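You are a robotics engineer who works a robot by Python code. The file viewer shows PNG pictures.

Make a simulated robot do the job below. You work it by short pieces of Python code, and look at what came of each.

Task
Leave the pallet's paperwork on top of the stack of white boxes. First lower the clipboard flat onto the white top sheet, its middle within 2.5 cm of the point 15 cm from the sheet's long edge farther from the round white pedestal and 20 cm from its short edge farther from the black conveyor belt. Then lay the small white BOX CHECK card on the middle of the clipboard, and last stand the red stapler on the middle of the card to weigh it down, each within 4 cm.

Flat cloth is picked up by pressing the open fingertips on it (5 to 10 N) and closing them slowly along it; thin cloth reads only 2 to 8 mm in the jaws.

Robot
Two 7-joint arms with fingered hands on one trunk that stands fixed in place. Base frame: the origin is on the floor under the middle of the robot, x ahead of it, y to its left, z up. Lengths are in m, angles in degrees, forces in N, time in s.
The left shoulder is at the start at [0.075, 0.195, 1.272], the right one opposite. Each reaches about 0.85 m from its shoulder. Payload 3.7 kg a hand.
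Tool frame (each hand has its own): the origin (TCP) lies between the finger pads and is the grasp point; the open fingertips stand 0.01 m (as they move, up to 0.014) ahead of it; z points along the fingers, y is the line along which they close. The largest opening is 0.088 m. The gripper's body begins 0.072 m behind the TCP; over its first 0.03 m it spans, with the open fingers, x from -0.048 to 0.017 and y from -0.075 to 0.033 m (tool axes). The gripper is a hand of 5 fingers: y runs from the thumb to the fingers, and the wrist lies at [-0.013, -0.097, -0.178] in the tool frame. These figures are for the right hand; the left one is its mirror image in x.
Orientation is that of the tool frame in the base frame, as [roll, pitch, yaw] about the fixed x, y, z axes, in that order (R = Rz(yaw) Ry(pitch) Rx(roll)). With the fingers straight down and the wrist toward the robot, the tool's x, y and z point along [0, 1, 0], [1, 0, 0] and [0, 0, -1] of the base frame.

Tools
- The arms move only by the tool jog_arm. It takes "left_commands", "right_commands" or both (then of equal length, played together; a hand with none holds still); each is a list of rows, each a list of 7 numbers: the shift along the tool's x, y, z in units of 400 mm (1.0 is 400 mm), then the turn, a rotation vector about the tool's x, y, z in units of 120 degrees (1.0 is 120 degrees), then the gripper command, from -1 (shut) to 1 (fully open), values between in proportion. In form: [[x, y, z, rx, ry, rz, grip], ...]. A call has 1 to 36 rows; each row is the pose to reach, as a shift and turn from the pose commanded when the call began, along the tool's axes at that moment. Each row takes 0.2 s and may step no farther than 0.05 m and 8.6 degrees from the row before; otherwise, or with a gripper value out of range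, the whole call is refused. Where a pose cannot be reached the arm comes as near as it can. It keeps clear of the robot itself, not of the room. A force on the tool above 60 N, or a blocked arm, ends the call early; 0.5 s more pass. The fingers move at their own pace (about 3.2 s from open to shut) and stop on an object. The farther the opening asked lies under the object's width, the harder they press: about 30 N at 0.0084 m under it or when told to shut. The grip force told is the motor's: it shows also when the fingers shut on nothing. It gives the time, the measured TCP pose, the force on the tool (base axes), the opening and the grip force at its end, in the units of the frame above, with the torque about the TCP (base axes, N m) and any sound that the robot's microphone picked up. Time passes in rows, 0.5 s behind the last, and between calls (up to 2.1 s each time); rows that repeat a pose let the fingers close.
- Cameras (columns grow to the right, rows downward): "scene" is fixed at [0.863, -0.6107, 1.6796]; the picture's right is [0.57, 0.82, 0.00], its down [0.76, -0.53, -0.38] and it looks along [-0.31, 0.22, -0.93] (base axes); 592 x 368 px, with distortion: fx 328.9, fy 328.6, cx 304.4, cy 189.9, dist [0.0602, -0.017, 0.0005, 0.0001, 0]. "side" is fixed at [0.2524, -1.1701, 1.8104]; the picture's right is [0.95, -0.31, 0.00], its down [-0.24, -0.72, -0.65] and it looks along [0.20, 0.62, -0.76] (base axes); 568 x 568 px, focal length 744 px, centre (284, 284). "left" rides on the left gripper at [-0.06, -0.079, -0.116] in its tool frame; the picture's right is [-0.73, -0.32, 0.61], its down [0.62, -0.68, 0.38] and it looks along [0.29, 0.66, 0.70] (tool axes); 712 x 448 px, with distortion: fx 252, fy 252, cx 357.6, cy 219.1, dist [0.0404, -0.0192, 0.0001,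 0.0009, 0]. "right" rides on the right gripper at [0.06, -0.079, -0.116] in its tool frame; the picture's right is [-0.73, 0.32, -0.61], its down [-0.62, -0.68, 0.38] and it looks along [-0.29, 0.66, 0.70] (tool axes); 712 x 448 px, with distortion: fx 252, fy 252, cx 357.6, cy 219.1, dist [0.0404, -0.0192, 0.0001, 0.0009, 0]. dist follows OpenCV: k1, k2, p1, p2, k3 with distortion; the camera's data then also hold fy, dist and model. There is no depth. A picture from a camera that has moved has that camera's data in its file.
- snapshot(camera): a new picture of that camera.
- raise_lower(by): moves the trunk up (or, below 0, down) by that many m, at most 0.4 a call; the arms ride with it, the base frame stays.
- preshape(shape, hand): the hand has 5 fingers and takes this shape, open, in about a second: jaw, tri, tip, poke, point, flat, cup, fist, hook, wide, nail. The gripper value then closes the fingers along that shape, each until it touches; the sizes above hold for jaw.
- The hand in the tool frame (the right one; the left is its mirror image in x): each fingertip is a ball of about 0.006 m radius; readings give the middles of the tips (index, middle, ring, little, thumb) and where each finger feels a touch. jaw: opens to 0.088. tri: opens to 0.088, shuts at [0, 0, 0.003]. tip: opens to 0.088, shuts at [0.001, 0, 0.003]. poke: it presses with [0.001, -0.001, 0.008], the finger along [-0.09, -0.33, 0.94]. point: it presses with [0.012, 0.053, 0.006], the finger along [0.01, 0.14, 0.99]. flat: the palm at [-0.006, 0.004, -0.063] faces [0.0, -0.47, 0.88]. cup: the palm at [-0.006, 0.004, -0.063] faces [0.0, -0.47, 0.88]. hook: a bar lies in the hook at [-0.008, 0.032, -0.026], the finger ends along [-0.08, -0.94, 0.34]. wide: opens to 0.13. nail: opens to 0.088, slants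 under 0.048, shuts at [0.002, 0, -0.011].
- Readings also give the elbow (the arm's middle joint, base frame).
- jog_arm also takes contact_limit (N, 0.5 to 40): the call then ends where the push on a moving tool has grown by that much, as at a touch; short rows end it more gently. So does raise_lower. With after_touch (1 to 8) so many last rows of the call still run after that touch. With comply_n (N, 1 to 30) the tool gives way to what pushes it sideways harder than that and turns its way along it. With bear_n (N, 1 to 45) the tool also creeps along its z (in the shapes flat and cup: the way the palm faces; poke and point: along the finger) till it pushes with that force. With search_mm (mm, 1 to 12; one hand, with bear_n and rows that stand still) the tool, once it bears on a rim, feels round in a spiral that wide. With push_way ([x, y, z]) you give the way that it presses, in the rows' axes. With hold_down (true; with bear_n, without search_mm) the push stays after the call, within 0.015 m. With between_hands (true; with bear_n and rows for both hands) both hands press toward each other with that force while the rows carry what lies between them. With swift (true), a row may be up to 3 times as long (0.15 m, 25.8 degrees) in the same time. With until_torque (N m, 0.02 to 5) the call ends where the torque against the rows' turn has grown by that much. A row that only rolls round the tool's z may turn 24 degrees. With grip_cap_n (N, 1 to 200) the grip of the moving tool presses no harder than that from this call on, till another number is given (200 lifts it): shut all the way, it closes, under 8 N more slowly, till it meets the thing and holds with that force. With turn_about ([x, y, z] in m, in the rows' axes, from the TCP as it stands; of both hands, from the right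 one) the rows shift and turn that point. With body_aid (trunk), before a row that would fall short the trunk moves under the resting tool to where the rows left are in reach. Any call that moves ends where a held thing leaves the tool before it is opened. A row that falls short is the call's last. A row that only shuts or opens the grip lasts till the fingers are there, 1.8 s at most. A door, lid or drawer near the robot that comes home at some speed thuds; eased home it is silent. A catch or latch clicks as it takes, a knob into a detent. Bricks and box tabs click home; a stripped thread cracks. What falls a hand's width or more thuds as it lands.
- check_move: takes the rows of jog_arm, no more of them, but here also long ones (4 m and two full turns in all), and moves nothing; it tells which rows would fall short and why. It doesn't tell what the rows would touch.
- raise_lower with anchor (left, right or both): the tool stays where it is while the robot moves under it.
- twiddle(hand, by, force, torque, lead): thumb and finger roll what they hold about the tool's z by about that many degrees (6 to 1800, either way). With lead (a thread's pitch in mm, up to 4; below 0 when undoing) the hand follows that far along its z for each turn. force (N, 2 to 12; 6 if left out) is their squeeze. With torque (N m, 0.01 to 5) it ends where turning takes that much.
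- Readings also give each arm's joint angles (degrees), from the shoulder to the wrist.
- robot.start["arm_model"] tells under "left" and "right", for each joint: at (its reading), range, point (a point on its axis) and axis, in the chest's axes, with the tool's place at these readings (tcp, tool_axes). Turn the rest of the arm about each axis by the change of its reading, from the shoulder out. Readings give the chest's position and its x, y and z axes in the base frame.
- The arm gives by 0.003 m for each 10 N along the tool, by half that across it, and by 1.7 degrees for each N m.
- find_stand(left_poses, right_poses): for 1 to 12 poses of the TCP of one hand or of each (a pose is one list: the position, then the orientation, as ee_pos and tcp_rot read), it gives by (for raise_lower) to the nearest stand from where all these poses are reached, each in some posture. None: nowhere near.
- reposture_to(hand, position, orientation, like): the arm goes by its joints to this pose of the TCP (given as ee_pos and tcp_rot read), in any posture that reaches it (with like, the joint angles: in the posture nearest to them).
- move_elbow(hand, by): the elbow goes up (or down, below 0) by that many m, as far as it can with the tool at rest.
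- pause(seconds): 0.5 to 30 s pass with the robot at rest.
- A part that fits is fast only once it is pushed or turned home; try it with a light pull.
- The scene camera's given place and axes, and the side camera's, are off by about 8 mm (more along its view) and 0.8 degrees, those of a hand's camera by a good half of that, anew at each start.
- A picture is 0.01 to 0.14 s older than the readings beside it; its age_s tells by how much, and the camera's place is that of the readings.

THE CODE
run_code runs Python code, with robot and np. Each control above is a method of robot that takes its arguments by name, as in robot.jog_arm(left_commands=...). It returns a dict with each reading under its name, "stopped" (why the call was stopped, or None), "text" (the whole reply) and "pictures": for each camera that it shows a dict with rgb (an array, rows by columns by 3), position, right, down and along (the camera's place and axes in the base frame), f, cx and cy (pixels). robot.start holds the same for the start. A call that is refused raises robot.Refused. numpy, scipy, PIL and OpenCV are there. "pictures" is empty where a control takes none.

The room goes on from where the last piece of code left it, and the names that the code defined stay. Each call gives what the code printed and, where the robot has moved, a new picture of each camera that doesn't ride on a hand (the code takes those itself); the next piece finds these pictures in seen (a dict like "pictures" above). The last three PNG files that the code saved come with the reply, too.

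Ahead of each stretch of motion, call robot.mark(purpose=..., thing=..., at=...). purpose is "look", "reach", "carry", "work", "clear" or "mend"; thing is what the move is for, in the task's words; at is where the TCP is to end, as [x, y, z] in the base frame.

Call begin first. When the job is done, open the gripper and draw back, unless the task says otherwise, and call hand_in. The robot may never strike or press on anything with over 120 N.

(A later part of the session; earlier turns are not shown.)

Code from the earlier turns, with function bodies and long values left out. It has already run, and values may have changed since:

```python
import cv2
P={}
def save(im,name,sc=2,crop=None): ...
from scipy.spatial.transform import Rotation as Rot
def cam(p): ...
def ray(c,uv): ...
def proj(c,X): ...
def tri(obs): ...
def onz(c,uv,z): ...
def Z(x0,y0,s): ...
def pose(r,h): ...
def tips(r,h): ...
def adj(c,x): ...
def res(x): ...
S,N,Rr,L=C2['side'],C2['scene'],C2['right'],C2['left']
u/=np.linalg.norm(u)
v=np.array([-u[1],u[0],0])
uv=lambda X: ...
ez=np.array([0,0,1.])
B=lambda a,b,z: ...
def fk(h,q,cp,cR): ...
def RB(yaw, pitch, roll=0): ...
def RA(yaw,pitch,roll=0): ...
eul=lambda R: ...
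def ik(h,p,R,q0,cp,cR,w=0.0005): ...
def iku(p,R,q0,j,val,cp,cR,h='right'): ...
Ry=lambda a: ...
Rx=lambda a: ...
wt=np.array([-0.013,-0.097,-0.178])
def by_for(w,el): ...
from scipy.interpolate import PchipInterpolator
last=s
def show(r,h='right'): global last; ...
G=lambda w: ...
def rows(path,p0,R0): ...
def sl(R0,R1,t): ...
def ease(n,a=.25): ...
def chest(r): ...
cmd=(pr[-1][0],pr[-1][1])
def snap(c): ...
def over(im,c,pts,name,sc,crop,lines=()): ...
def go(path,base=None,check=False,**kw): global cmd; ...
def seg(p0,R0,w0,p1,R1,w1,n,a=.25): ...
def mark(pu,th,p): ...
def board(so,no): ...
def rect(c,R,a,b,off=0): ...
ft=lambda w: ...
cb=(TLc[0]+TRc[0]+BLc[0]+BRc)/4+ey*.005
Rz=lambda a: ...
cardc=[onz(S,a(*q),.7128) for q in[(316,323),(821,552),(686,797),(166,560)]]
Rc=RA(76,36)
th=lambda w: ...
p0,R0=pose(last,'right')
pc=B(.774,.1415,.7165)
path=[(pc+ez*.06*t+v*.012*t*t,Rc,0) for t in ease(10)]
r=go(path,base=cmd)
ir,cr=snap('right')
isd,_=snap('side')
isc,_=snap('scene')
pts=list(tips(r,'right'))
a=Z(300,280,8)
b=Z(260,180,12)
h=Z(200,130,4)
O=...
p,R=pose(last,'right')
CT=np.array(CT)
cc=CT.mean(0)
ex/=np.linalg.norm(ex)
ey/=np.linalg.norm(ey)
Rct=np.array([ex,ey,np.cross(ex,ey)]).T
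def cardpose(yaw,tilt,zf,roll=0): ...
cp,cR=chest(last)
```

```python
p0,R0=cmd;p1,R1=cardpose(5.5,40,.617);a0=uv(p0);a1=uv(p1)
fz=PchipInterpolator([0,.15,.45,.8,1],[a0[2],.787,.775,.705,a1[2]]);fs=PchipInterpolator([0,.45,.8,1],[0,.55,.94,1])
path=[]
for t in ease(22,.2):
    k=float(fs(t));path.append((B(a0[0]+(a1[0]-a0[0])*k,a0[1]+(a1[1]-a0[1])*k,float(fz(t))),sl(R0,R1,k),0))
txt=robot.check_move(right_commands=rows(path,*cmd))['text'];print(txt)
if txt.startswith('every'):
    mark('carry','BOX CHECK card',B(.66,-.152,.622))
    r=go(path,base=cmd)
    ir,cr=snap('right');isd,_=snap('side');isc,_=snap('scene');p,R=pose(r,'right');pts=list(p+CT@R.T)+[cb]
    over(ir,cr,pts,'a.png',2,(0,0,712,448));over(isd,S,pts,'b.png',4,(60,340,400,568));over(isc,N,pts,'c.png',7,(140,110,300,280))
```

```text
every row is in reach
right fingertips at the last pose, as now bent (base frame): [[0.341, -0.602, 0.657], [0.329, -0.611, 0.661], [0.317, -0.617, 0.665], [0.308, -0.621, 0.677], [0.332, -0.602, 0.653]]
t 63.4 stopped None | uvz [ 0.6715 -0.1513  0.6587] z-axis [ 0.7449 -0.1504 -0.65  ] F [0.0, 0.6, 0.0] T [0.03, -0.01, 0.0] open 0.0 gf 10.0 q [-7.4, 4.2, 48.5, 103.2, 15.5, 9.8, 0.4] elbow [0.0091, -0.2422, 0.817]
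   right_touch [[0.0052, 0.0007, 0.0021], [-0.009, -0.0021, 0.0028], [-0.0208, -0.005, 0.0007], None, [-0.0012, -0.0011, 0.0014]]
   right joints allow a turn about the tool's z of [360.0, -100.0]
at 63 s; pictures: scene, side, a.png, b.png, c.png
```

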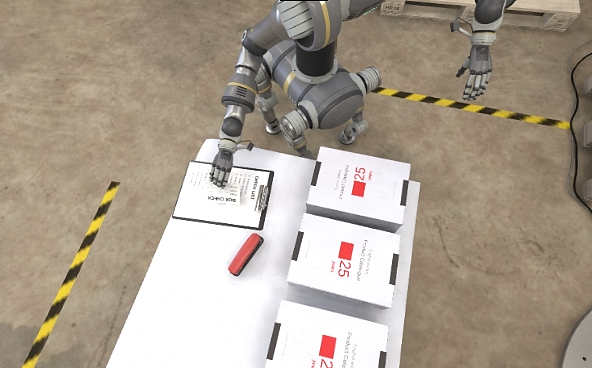

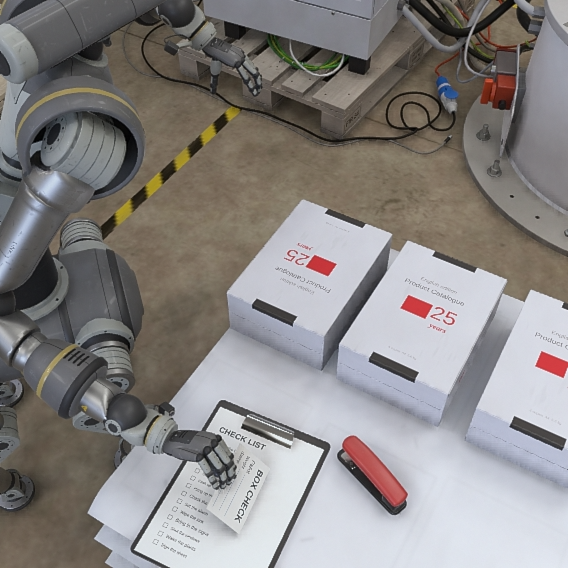

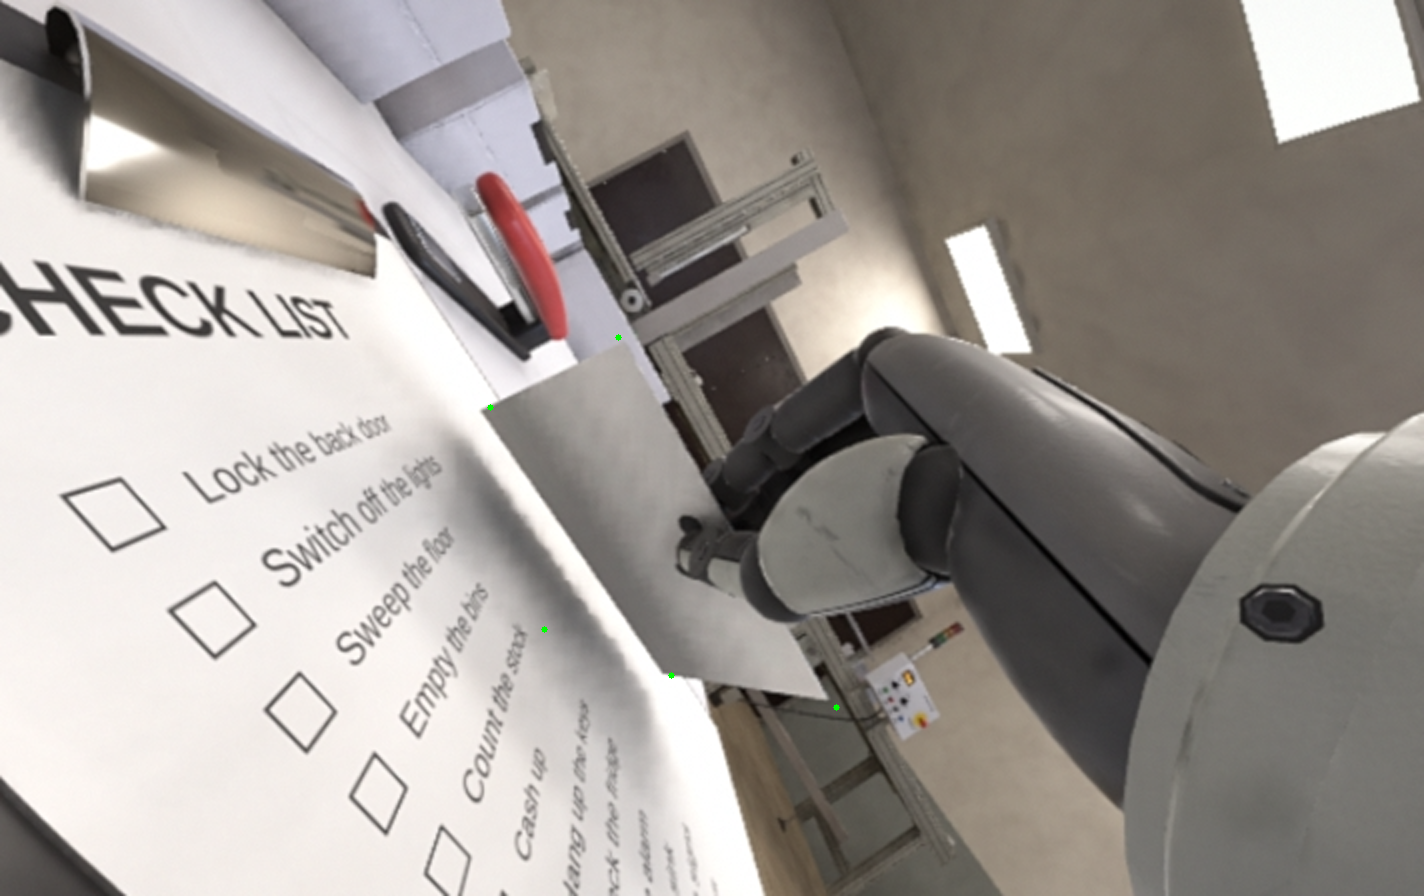

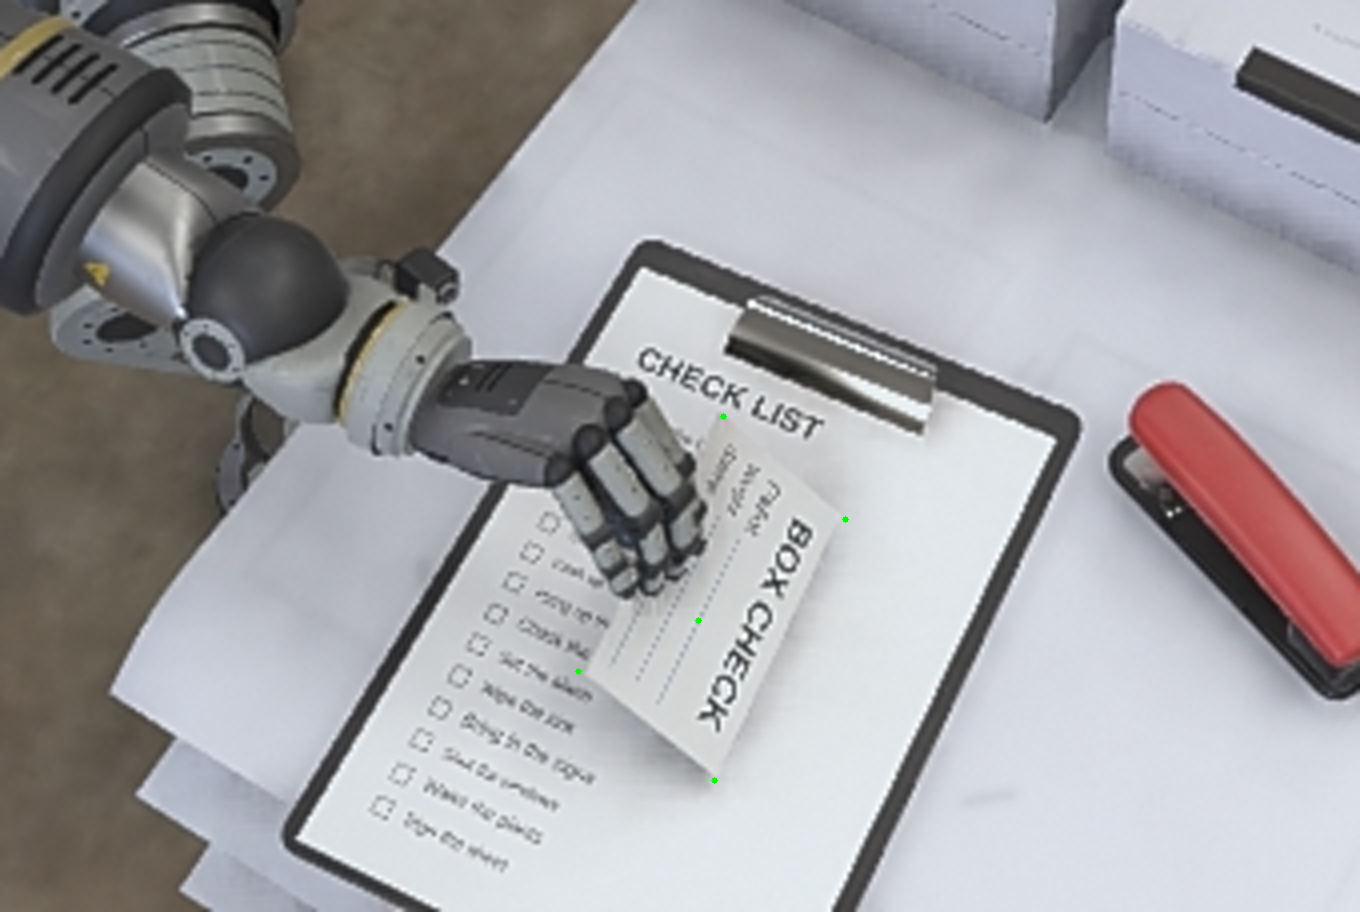

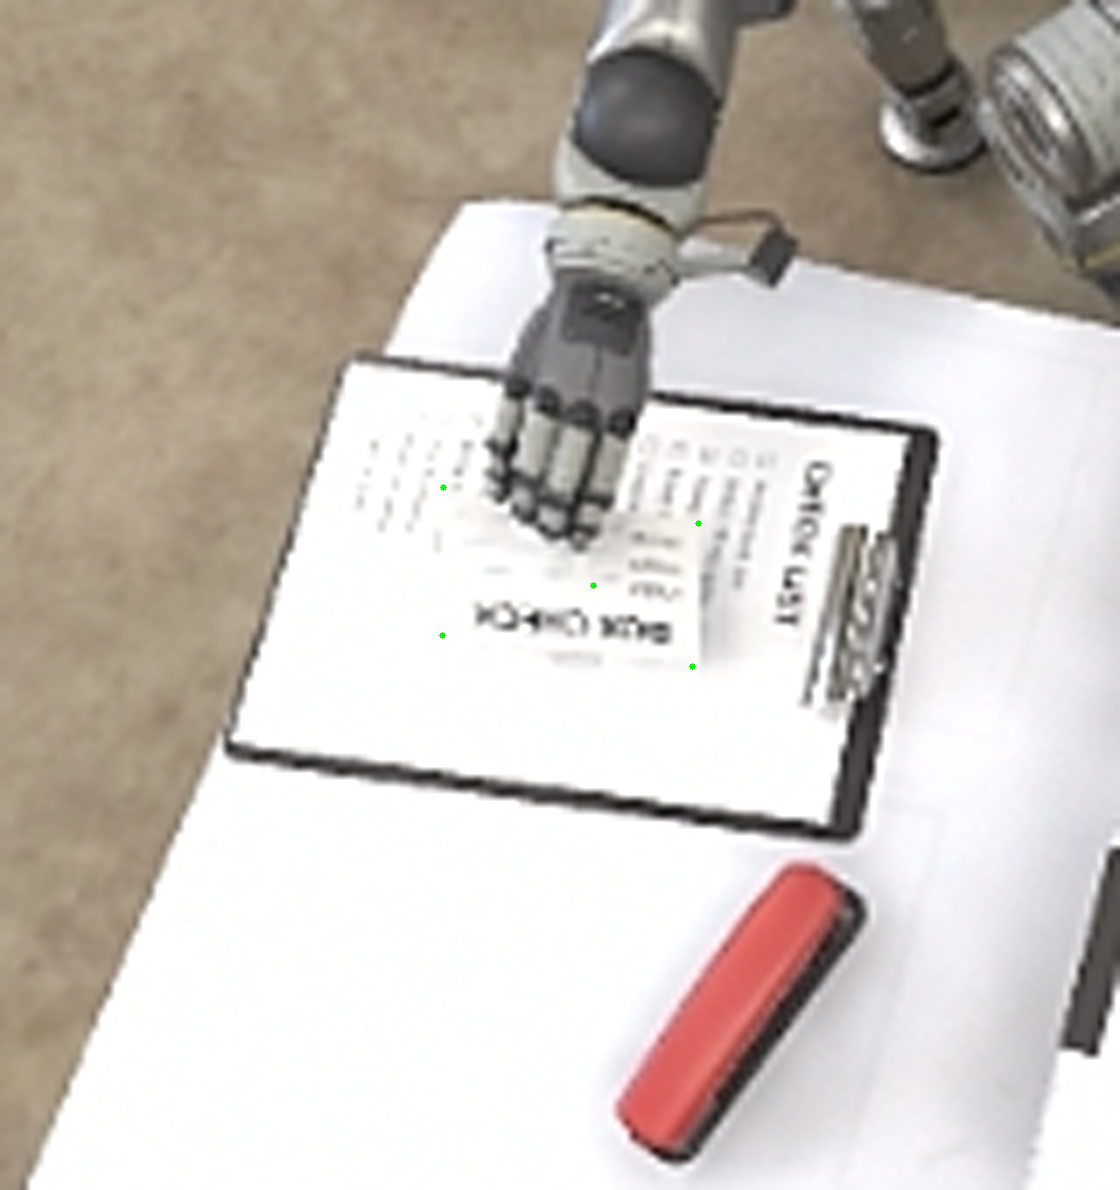

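```python
p0,R0=cmd;d=np.cos(np.radians(5.5))*u+np.sin(np.radians(5.5))*v;ax=np.cross(ez,d)
pit=lambda a:Rot.from_rotvec(ax*np.radians(a)).as_matrix()@R0
F=p0-ez*.011+.0645*(np.cos(np.radians(40))*d-np.sin(np.radians(40))*ez)
path=[(p0-ez*z,R0,0) for z in(.002,.006,.011)]
for i,ph in enumerate((36,32,28,25,23),1): path.append((F+.0645*(-np.cos(np.radians(ph))*d+np.sin(np.radians(ph))*ez),pit(1.4*i),0))
mark('carry','BOX CHECK card',path[-1][0])
r=go(path,base=cmd,contact_limit=7)
if not r['stopped']:
    c0=cmd[0]+cmd[1]@th(0);print(uv(c0));path=[]
    for du,z,w,a_ in [(0,c0[2],.006,7),(.001,c0[2]-.001,.012,8),(.003,.621,.014,10),(.005,.619,.016,12),(.008,.617,.018,14),(.012,.616,.020,16),(.017,.616,.022,18),(.022,.616,.024,20),(.027,.617,.026,22),(.031,.619,.028,23)]:
        c=c0-d*du;c[2]=z;R=pit(a_);path.append((c-R@th(w),R,w))
    mark('clear','BOX CHECK card',path[-1][0])
    r=go(path,base=cmd,contact_limit=7);print([uv(x) for x in tips(r,'right')])
ir,cr=snap('right');isd,_=snap('side');isc,_=snap('scene');pts=[cb]
over(ir,cr,pts,'a.png',2,(0,0,712,448));over(isd,S,pts,'b.png',4,(60,340,400,568));over(isc,N,pts,'c.png',7,(140,110,300,280))
```

```text
t 65.4 stopped None | uvz [ 0.6628 -0.1516  0.6334] z-axis [ 0.6692 -0.1584 -0.726 ] F [0.1, -0.2, 2.0] T [-0.12, -0.1, 0.0] open 0.0 gf 9.7 q [-8.8, 5.3, 46.6, 102.6, 15.5, 5.1, 0.8] elbow [0.0013, -0.2478, 0.8196]
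   right_touch [[0.0065, 0.0034, 0.0039], [-0.0069, 0.0005, 0.0073], None, None, [-0.0013, -0.0036, -0.0044]]
   right joints allow a turn about the tool's z of [210.0, -100.0]
[ 0.6581 -0.1546  0.6247]
t 67.9 stopped None | uvz [ 0.6444 -0.1507  0.6284] z-axis [ 0.4388 -0.1846 -0.8794] F [-0.3, -0.3, -0.9] T [-0.02, 0.0, -0.01] open 0.0283 gf 0.0 q [-15.1, 10.0, 45.9, 110.7, 22.0, -16.1, 1.4] elbow [-0.0179, -0.2738, 0.8538]
   right joints allow a turn about the tool's z of [360.0, -70.0]
[array([ 0.6611, -0.1398,  0.6314]), array([ 0.6653, -0.1541,  0.6357]), array([ 0.6669, -0.1643,  0.643 ]), array([ 0.6672, -0.1732,  0.656 ]), array([ 0.6281, -0.1579,  0.6194])]
at 68 s; pictures: scene, side, a.png, b.png, c.png
```

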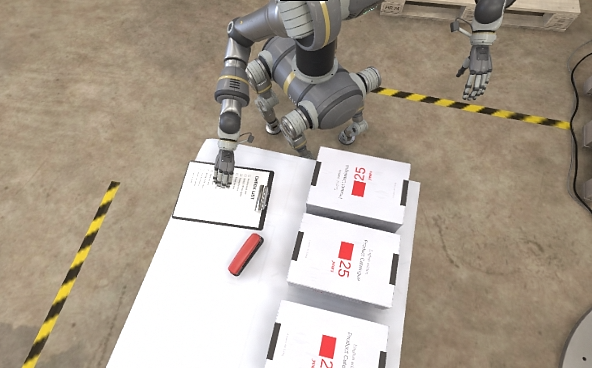

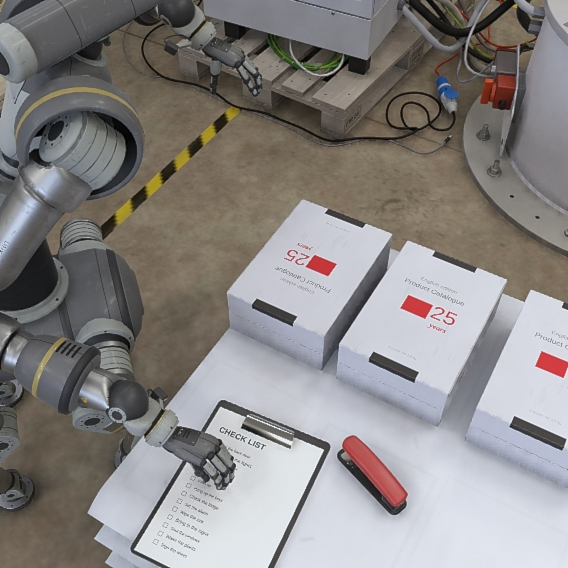

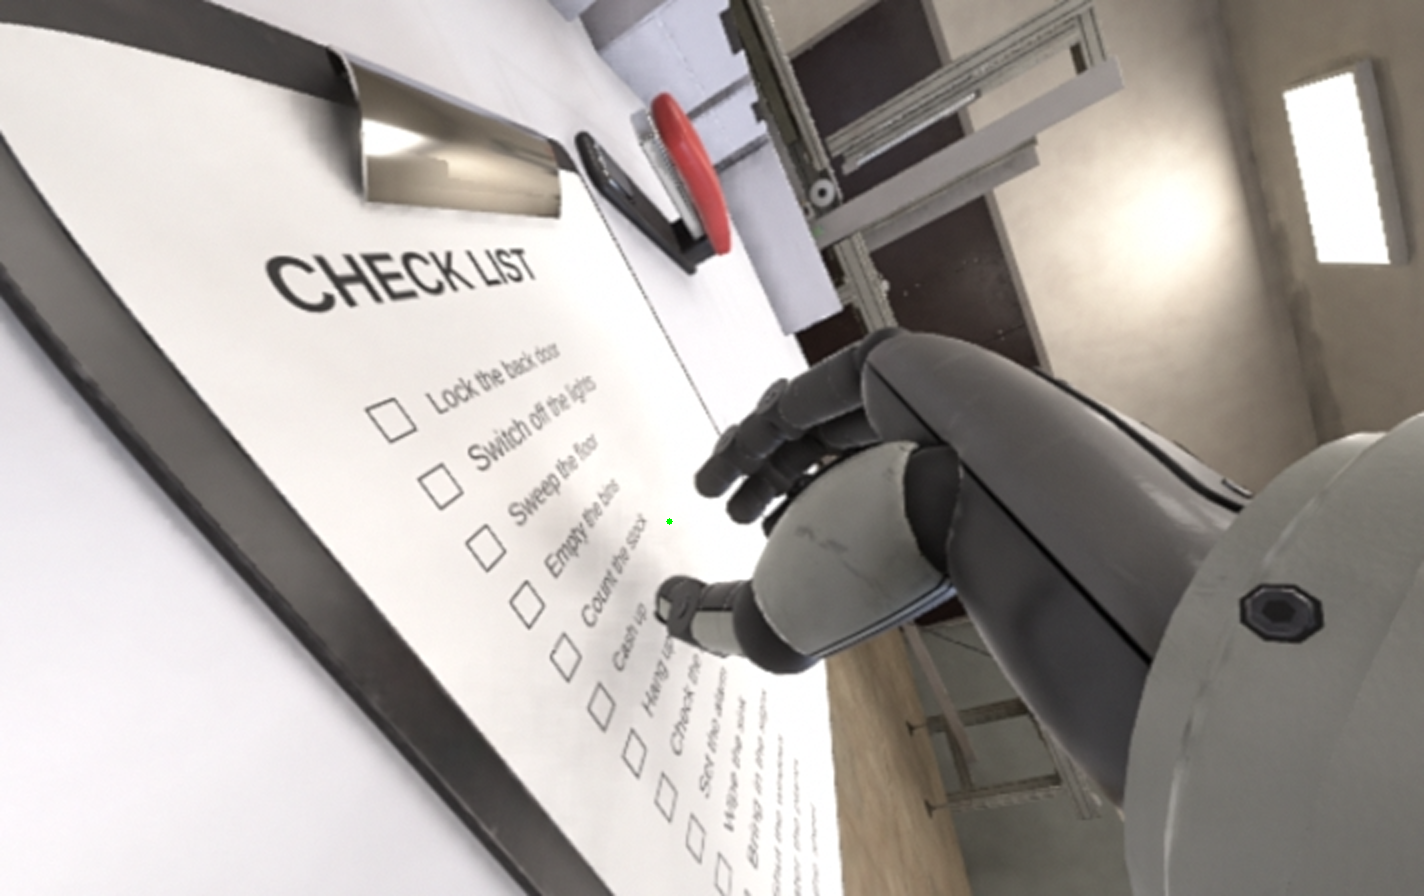

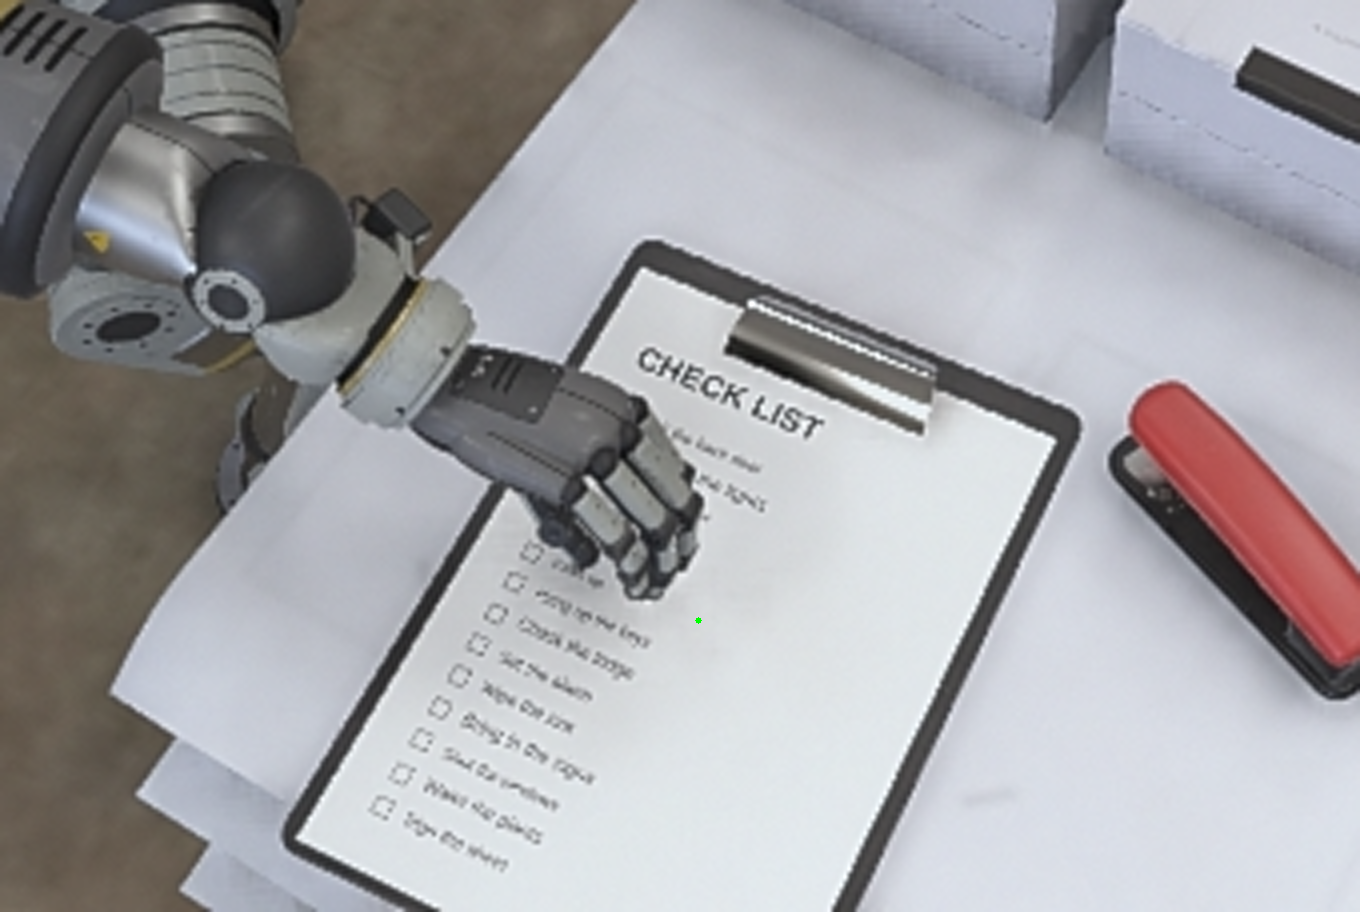

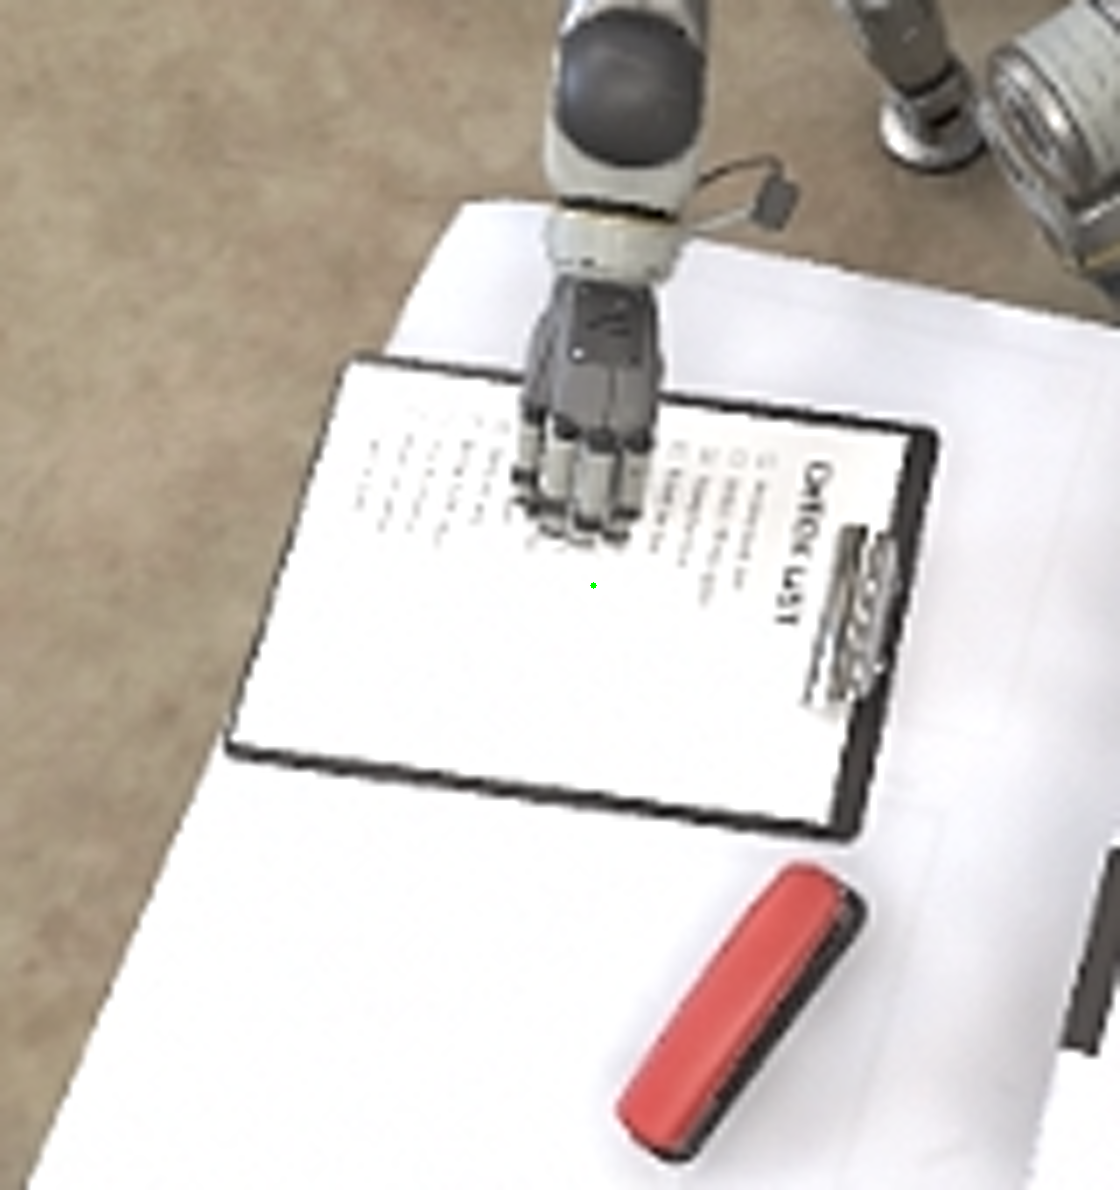

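```python
print(last['text'])
def avg(c,n=8): return np.mean([snap(c)[0].astype(float) for _ in range(n)],0)
As,An,Ar=avg('side'),avg('scene'),avg('right')
def dif(A,B_):
    B_=B_.astype(float);g=np.median(A/(B_+1),axis=(0,1));return np.clip(128+3*(A-B_*g),0,255).astype(np.uint8)
D1=dif(As,P['side']['rgb']);D2=dif(An,P['scene']['rgb'])
cv=np.zeros((568,568+592,3),np.uint8);cv[:,:568]=D1;cv[:368,568:]=D2;save(cv,'a.png',1.4)
g=As.mean(2)[390:568,120:340];save(np.clip((g-195)*6,0,255).astype(np.uint8),'b.png',6)
il,cl=snap('left');save(il,'c.png',2)
```

```text
time_s: 67.9
left_ee_pos: [0.5667, 0.1701, 0.854]
left_tcp_rot: [170.6, 3.6, 55.4]
left_wrist_force: [0.6, -0.3, 0.4]
left_torque: [0.02, 0.01, 0.01]
left_opening: 0.0876
left_grip_force: 0.0
left_shape: jaw
left_fingertips: [[-0.0055, 0.0486, 0.0017], [0.0091, 0.05, 0.003], [0.0228, 0.0501, 0.0001], [0.0359, 0.048, -0.0162], [0.0006, -0.0497, 0.0013]]
left_joint angles: [75.9, 77.8, -46.3, 143.4, 56.2, -51.0, 35.6]
left_elbow: [0.3049, 0.5196, 1.0037]
right_ee_pos: [0.3159, -0.5815, 0.6284]
right_tcp_rot: [157.7, 18.1, 56.0]
right_wrist_force: [-0.3, -0.3, -0.9]
right_torque: [-0.02, 0.0, -0.01]
right_opening: 0.0283
right_grip_force: 0.0
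right_shape: jaw
right_fingertips: [[0.0052, 0.0193, 0.0027], [-0.0103, 0.0196, 0.0034], [-0.0224, 0.0201, -0.0005], [-0.0347, 0.022, -0.0101], [0.0, -0.0198, 0.0021]]
right_joint angles: [-15.1, 10.0, 45.9, 110.7, 22.0, -16.1, 1.4]
right_elbow: [-0.0179, -0.2738, 0.8538]
right joints allow a turn about the tool's z of: [360.0, -70.0]
trunk travel left (down, up): [-0.09, 0.325]
chest position: [0.2157, -0.0, 1.0742]
chest axes: [[0.7858, 0.0, -0.6185], [0.0, 1.0, 0.0], [0.6185, 0.0, 0.7858]]
at 68 s; pictures: a.png, b.png, c.png
```

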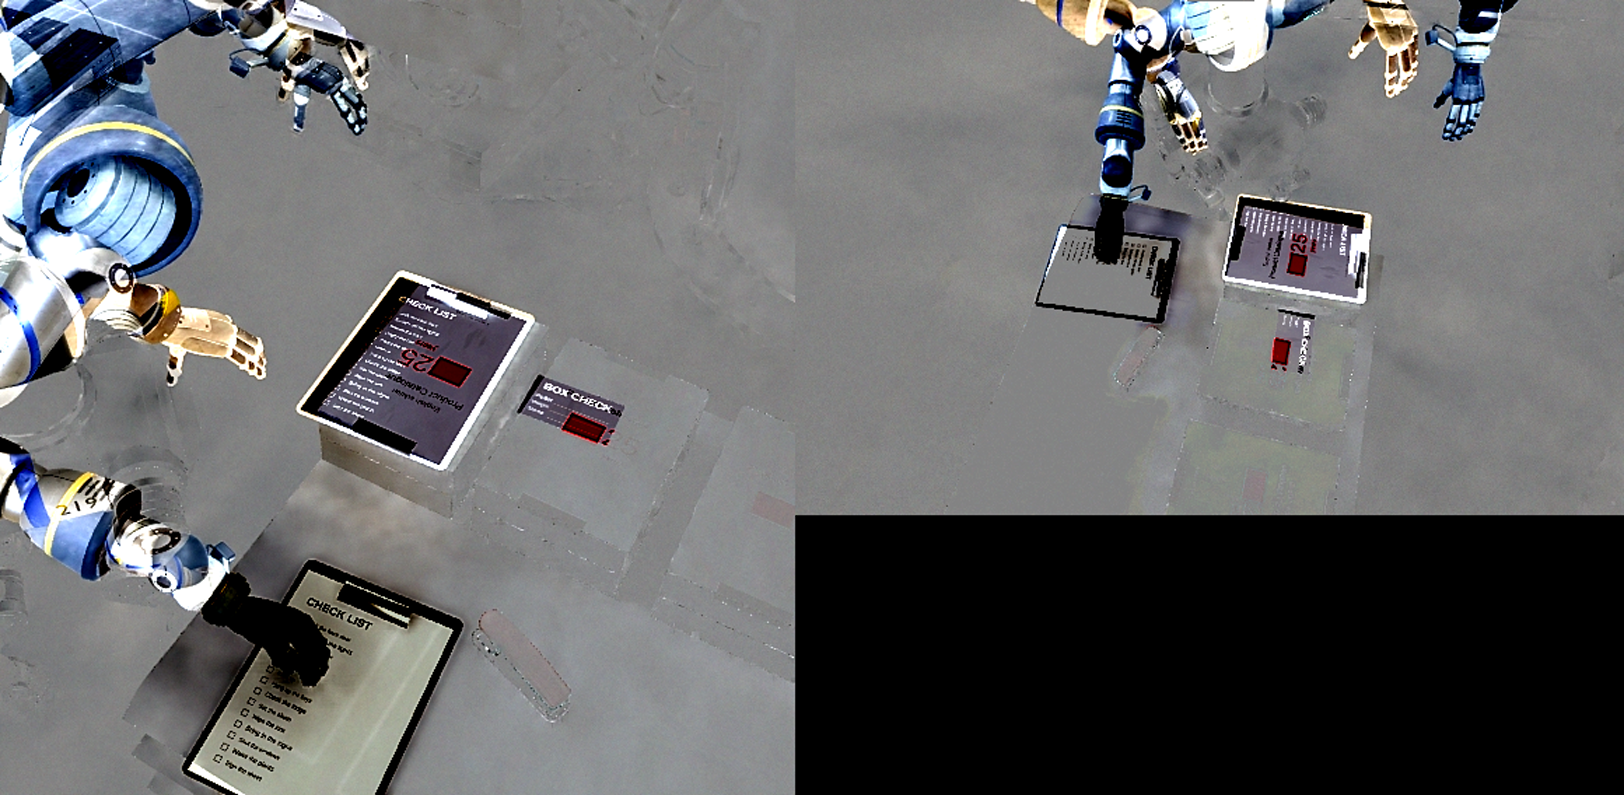

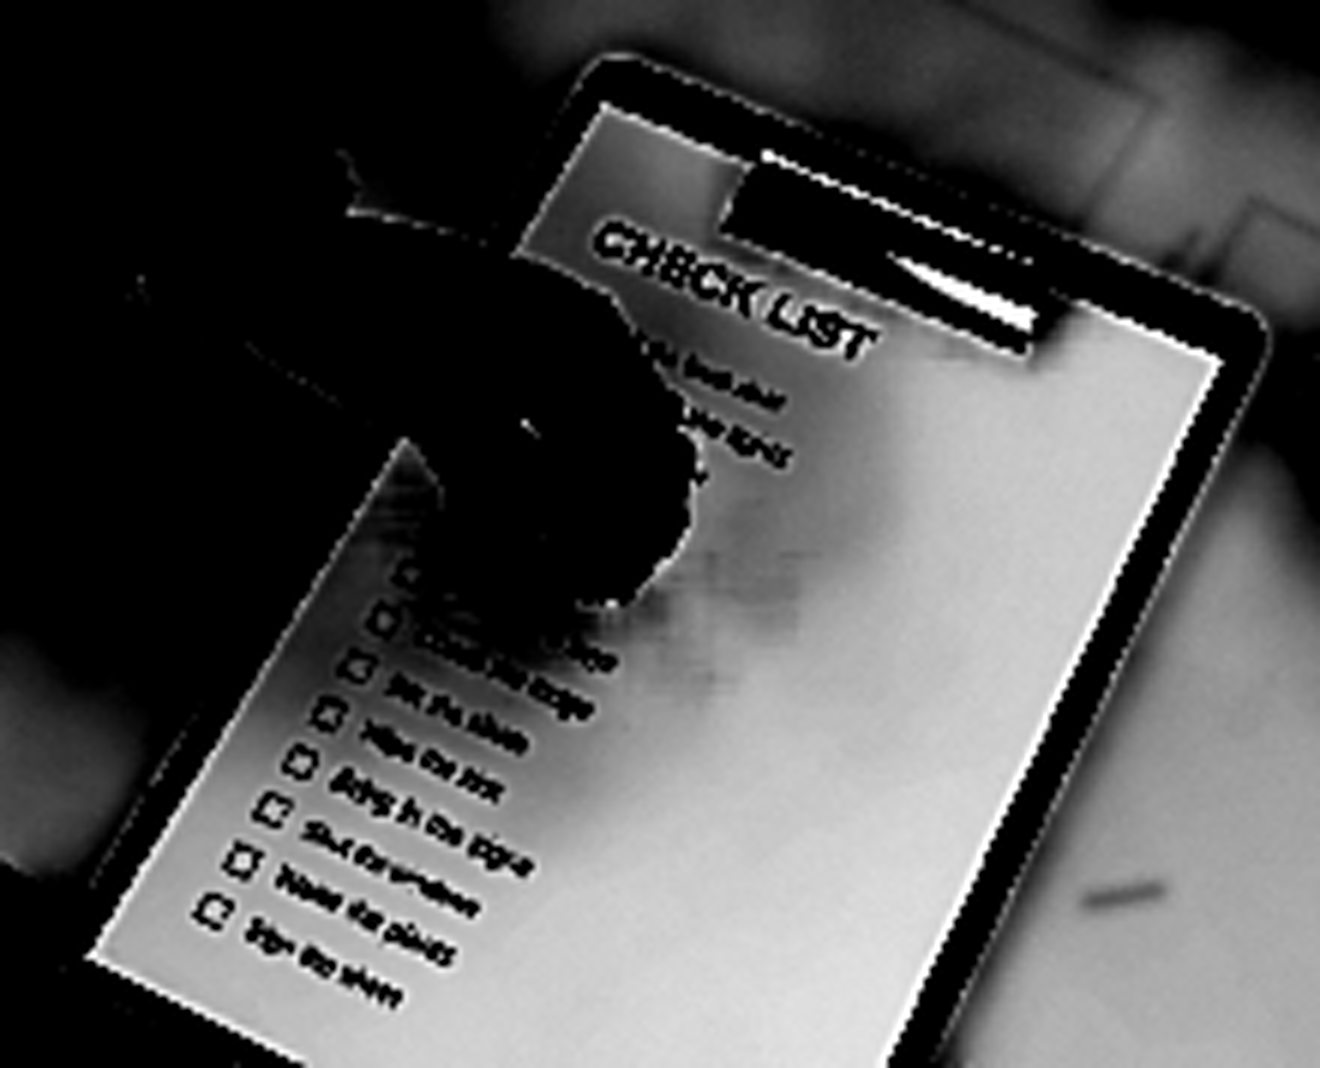

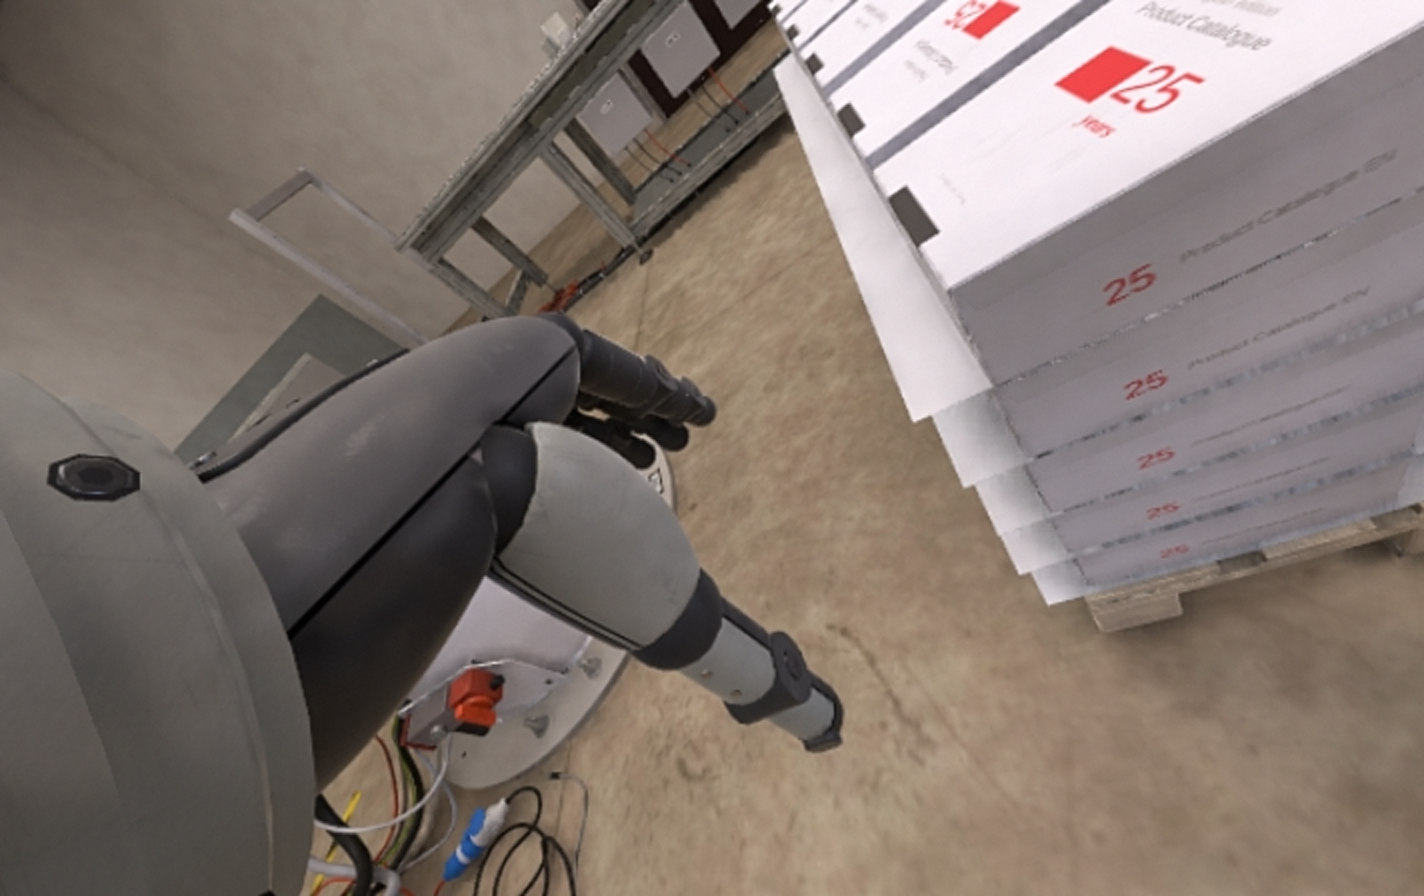

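```python
import os
print(sorted(os.listdir('.')))
save(Ar.astype(np.uint8),'a.png',6,(0,0,220,200));save(Ar.astype(np.uint8),'b.png',8,(255,40,400,230))
g=Ar.mean(2)[100:448,150:440];hp=g-cv2.GaussianBlur(g,(0,0),3);save(np.clip(128+hp*25,0,255).astype(np.uint8),'c.png',4)
```

```text
['.link', '.mark', '.new', '.shown', 'a.png', 'b.png', 'c.png', 'now.json', 'pics', 'printed.txt']
at 68 s; pictures: a.png, b.png, c.png
```

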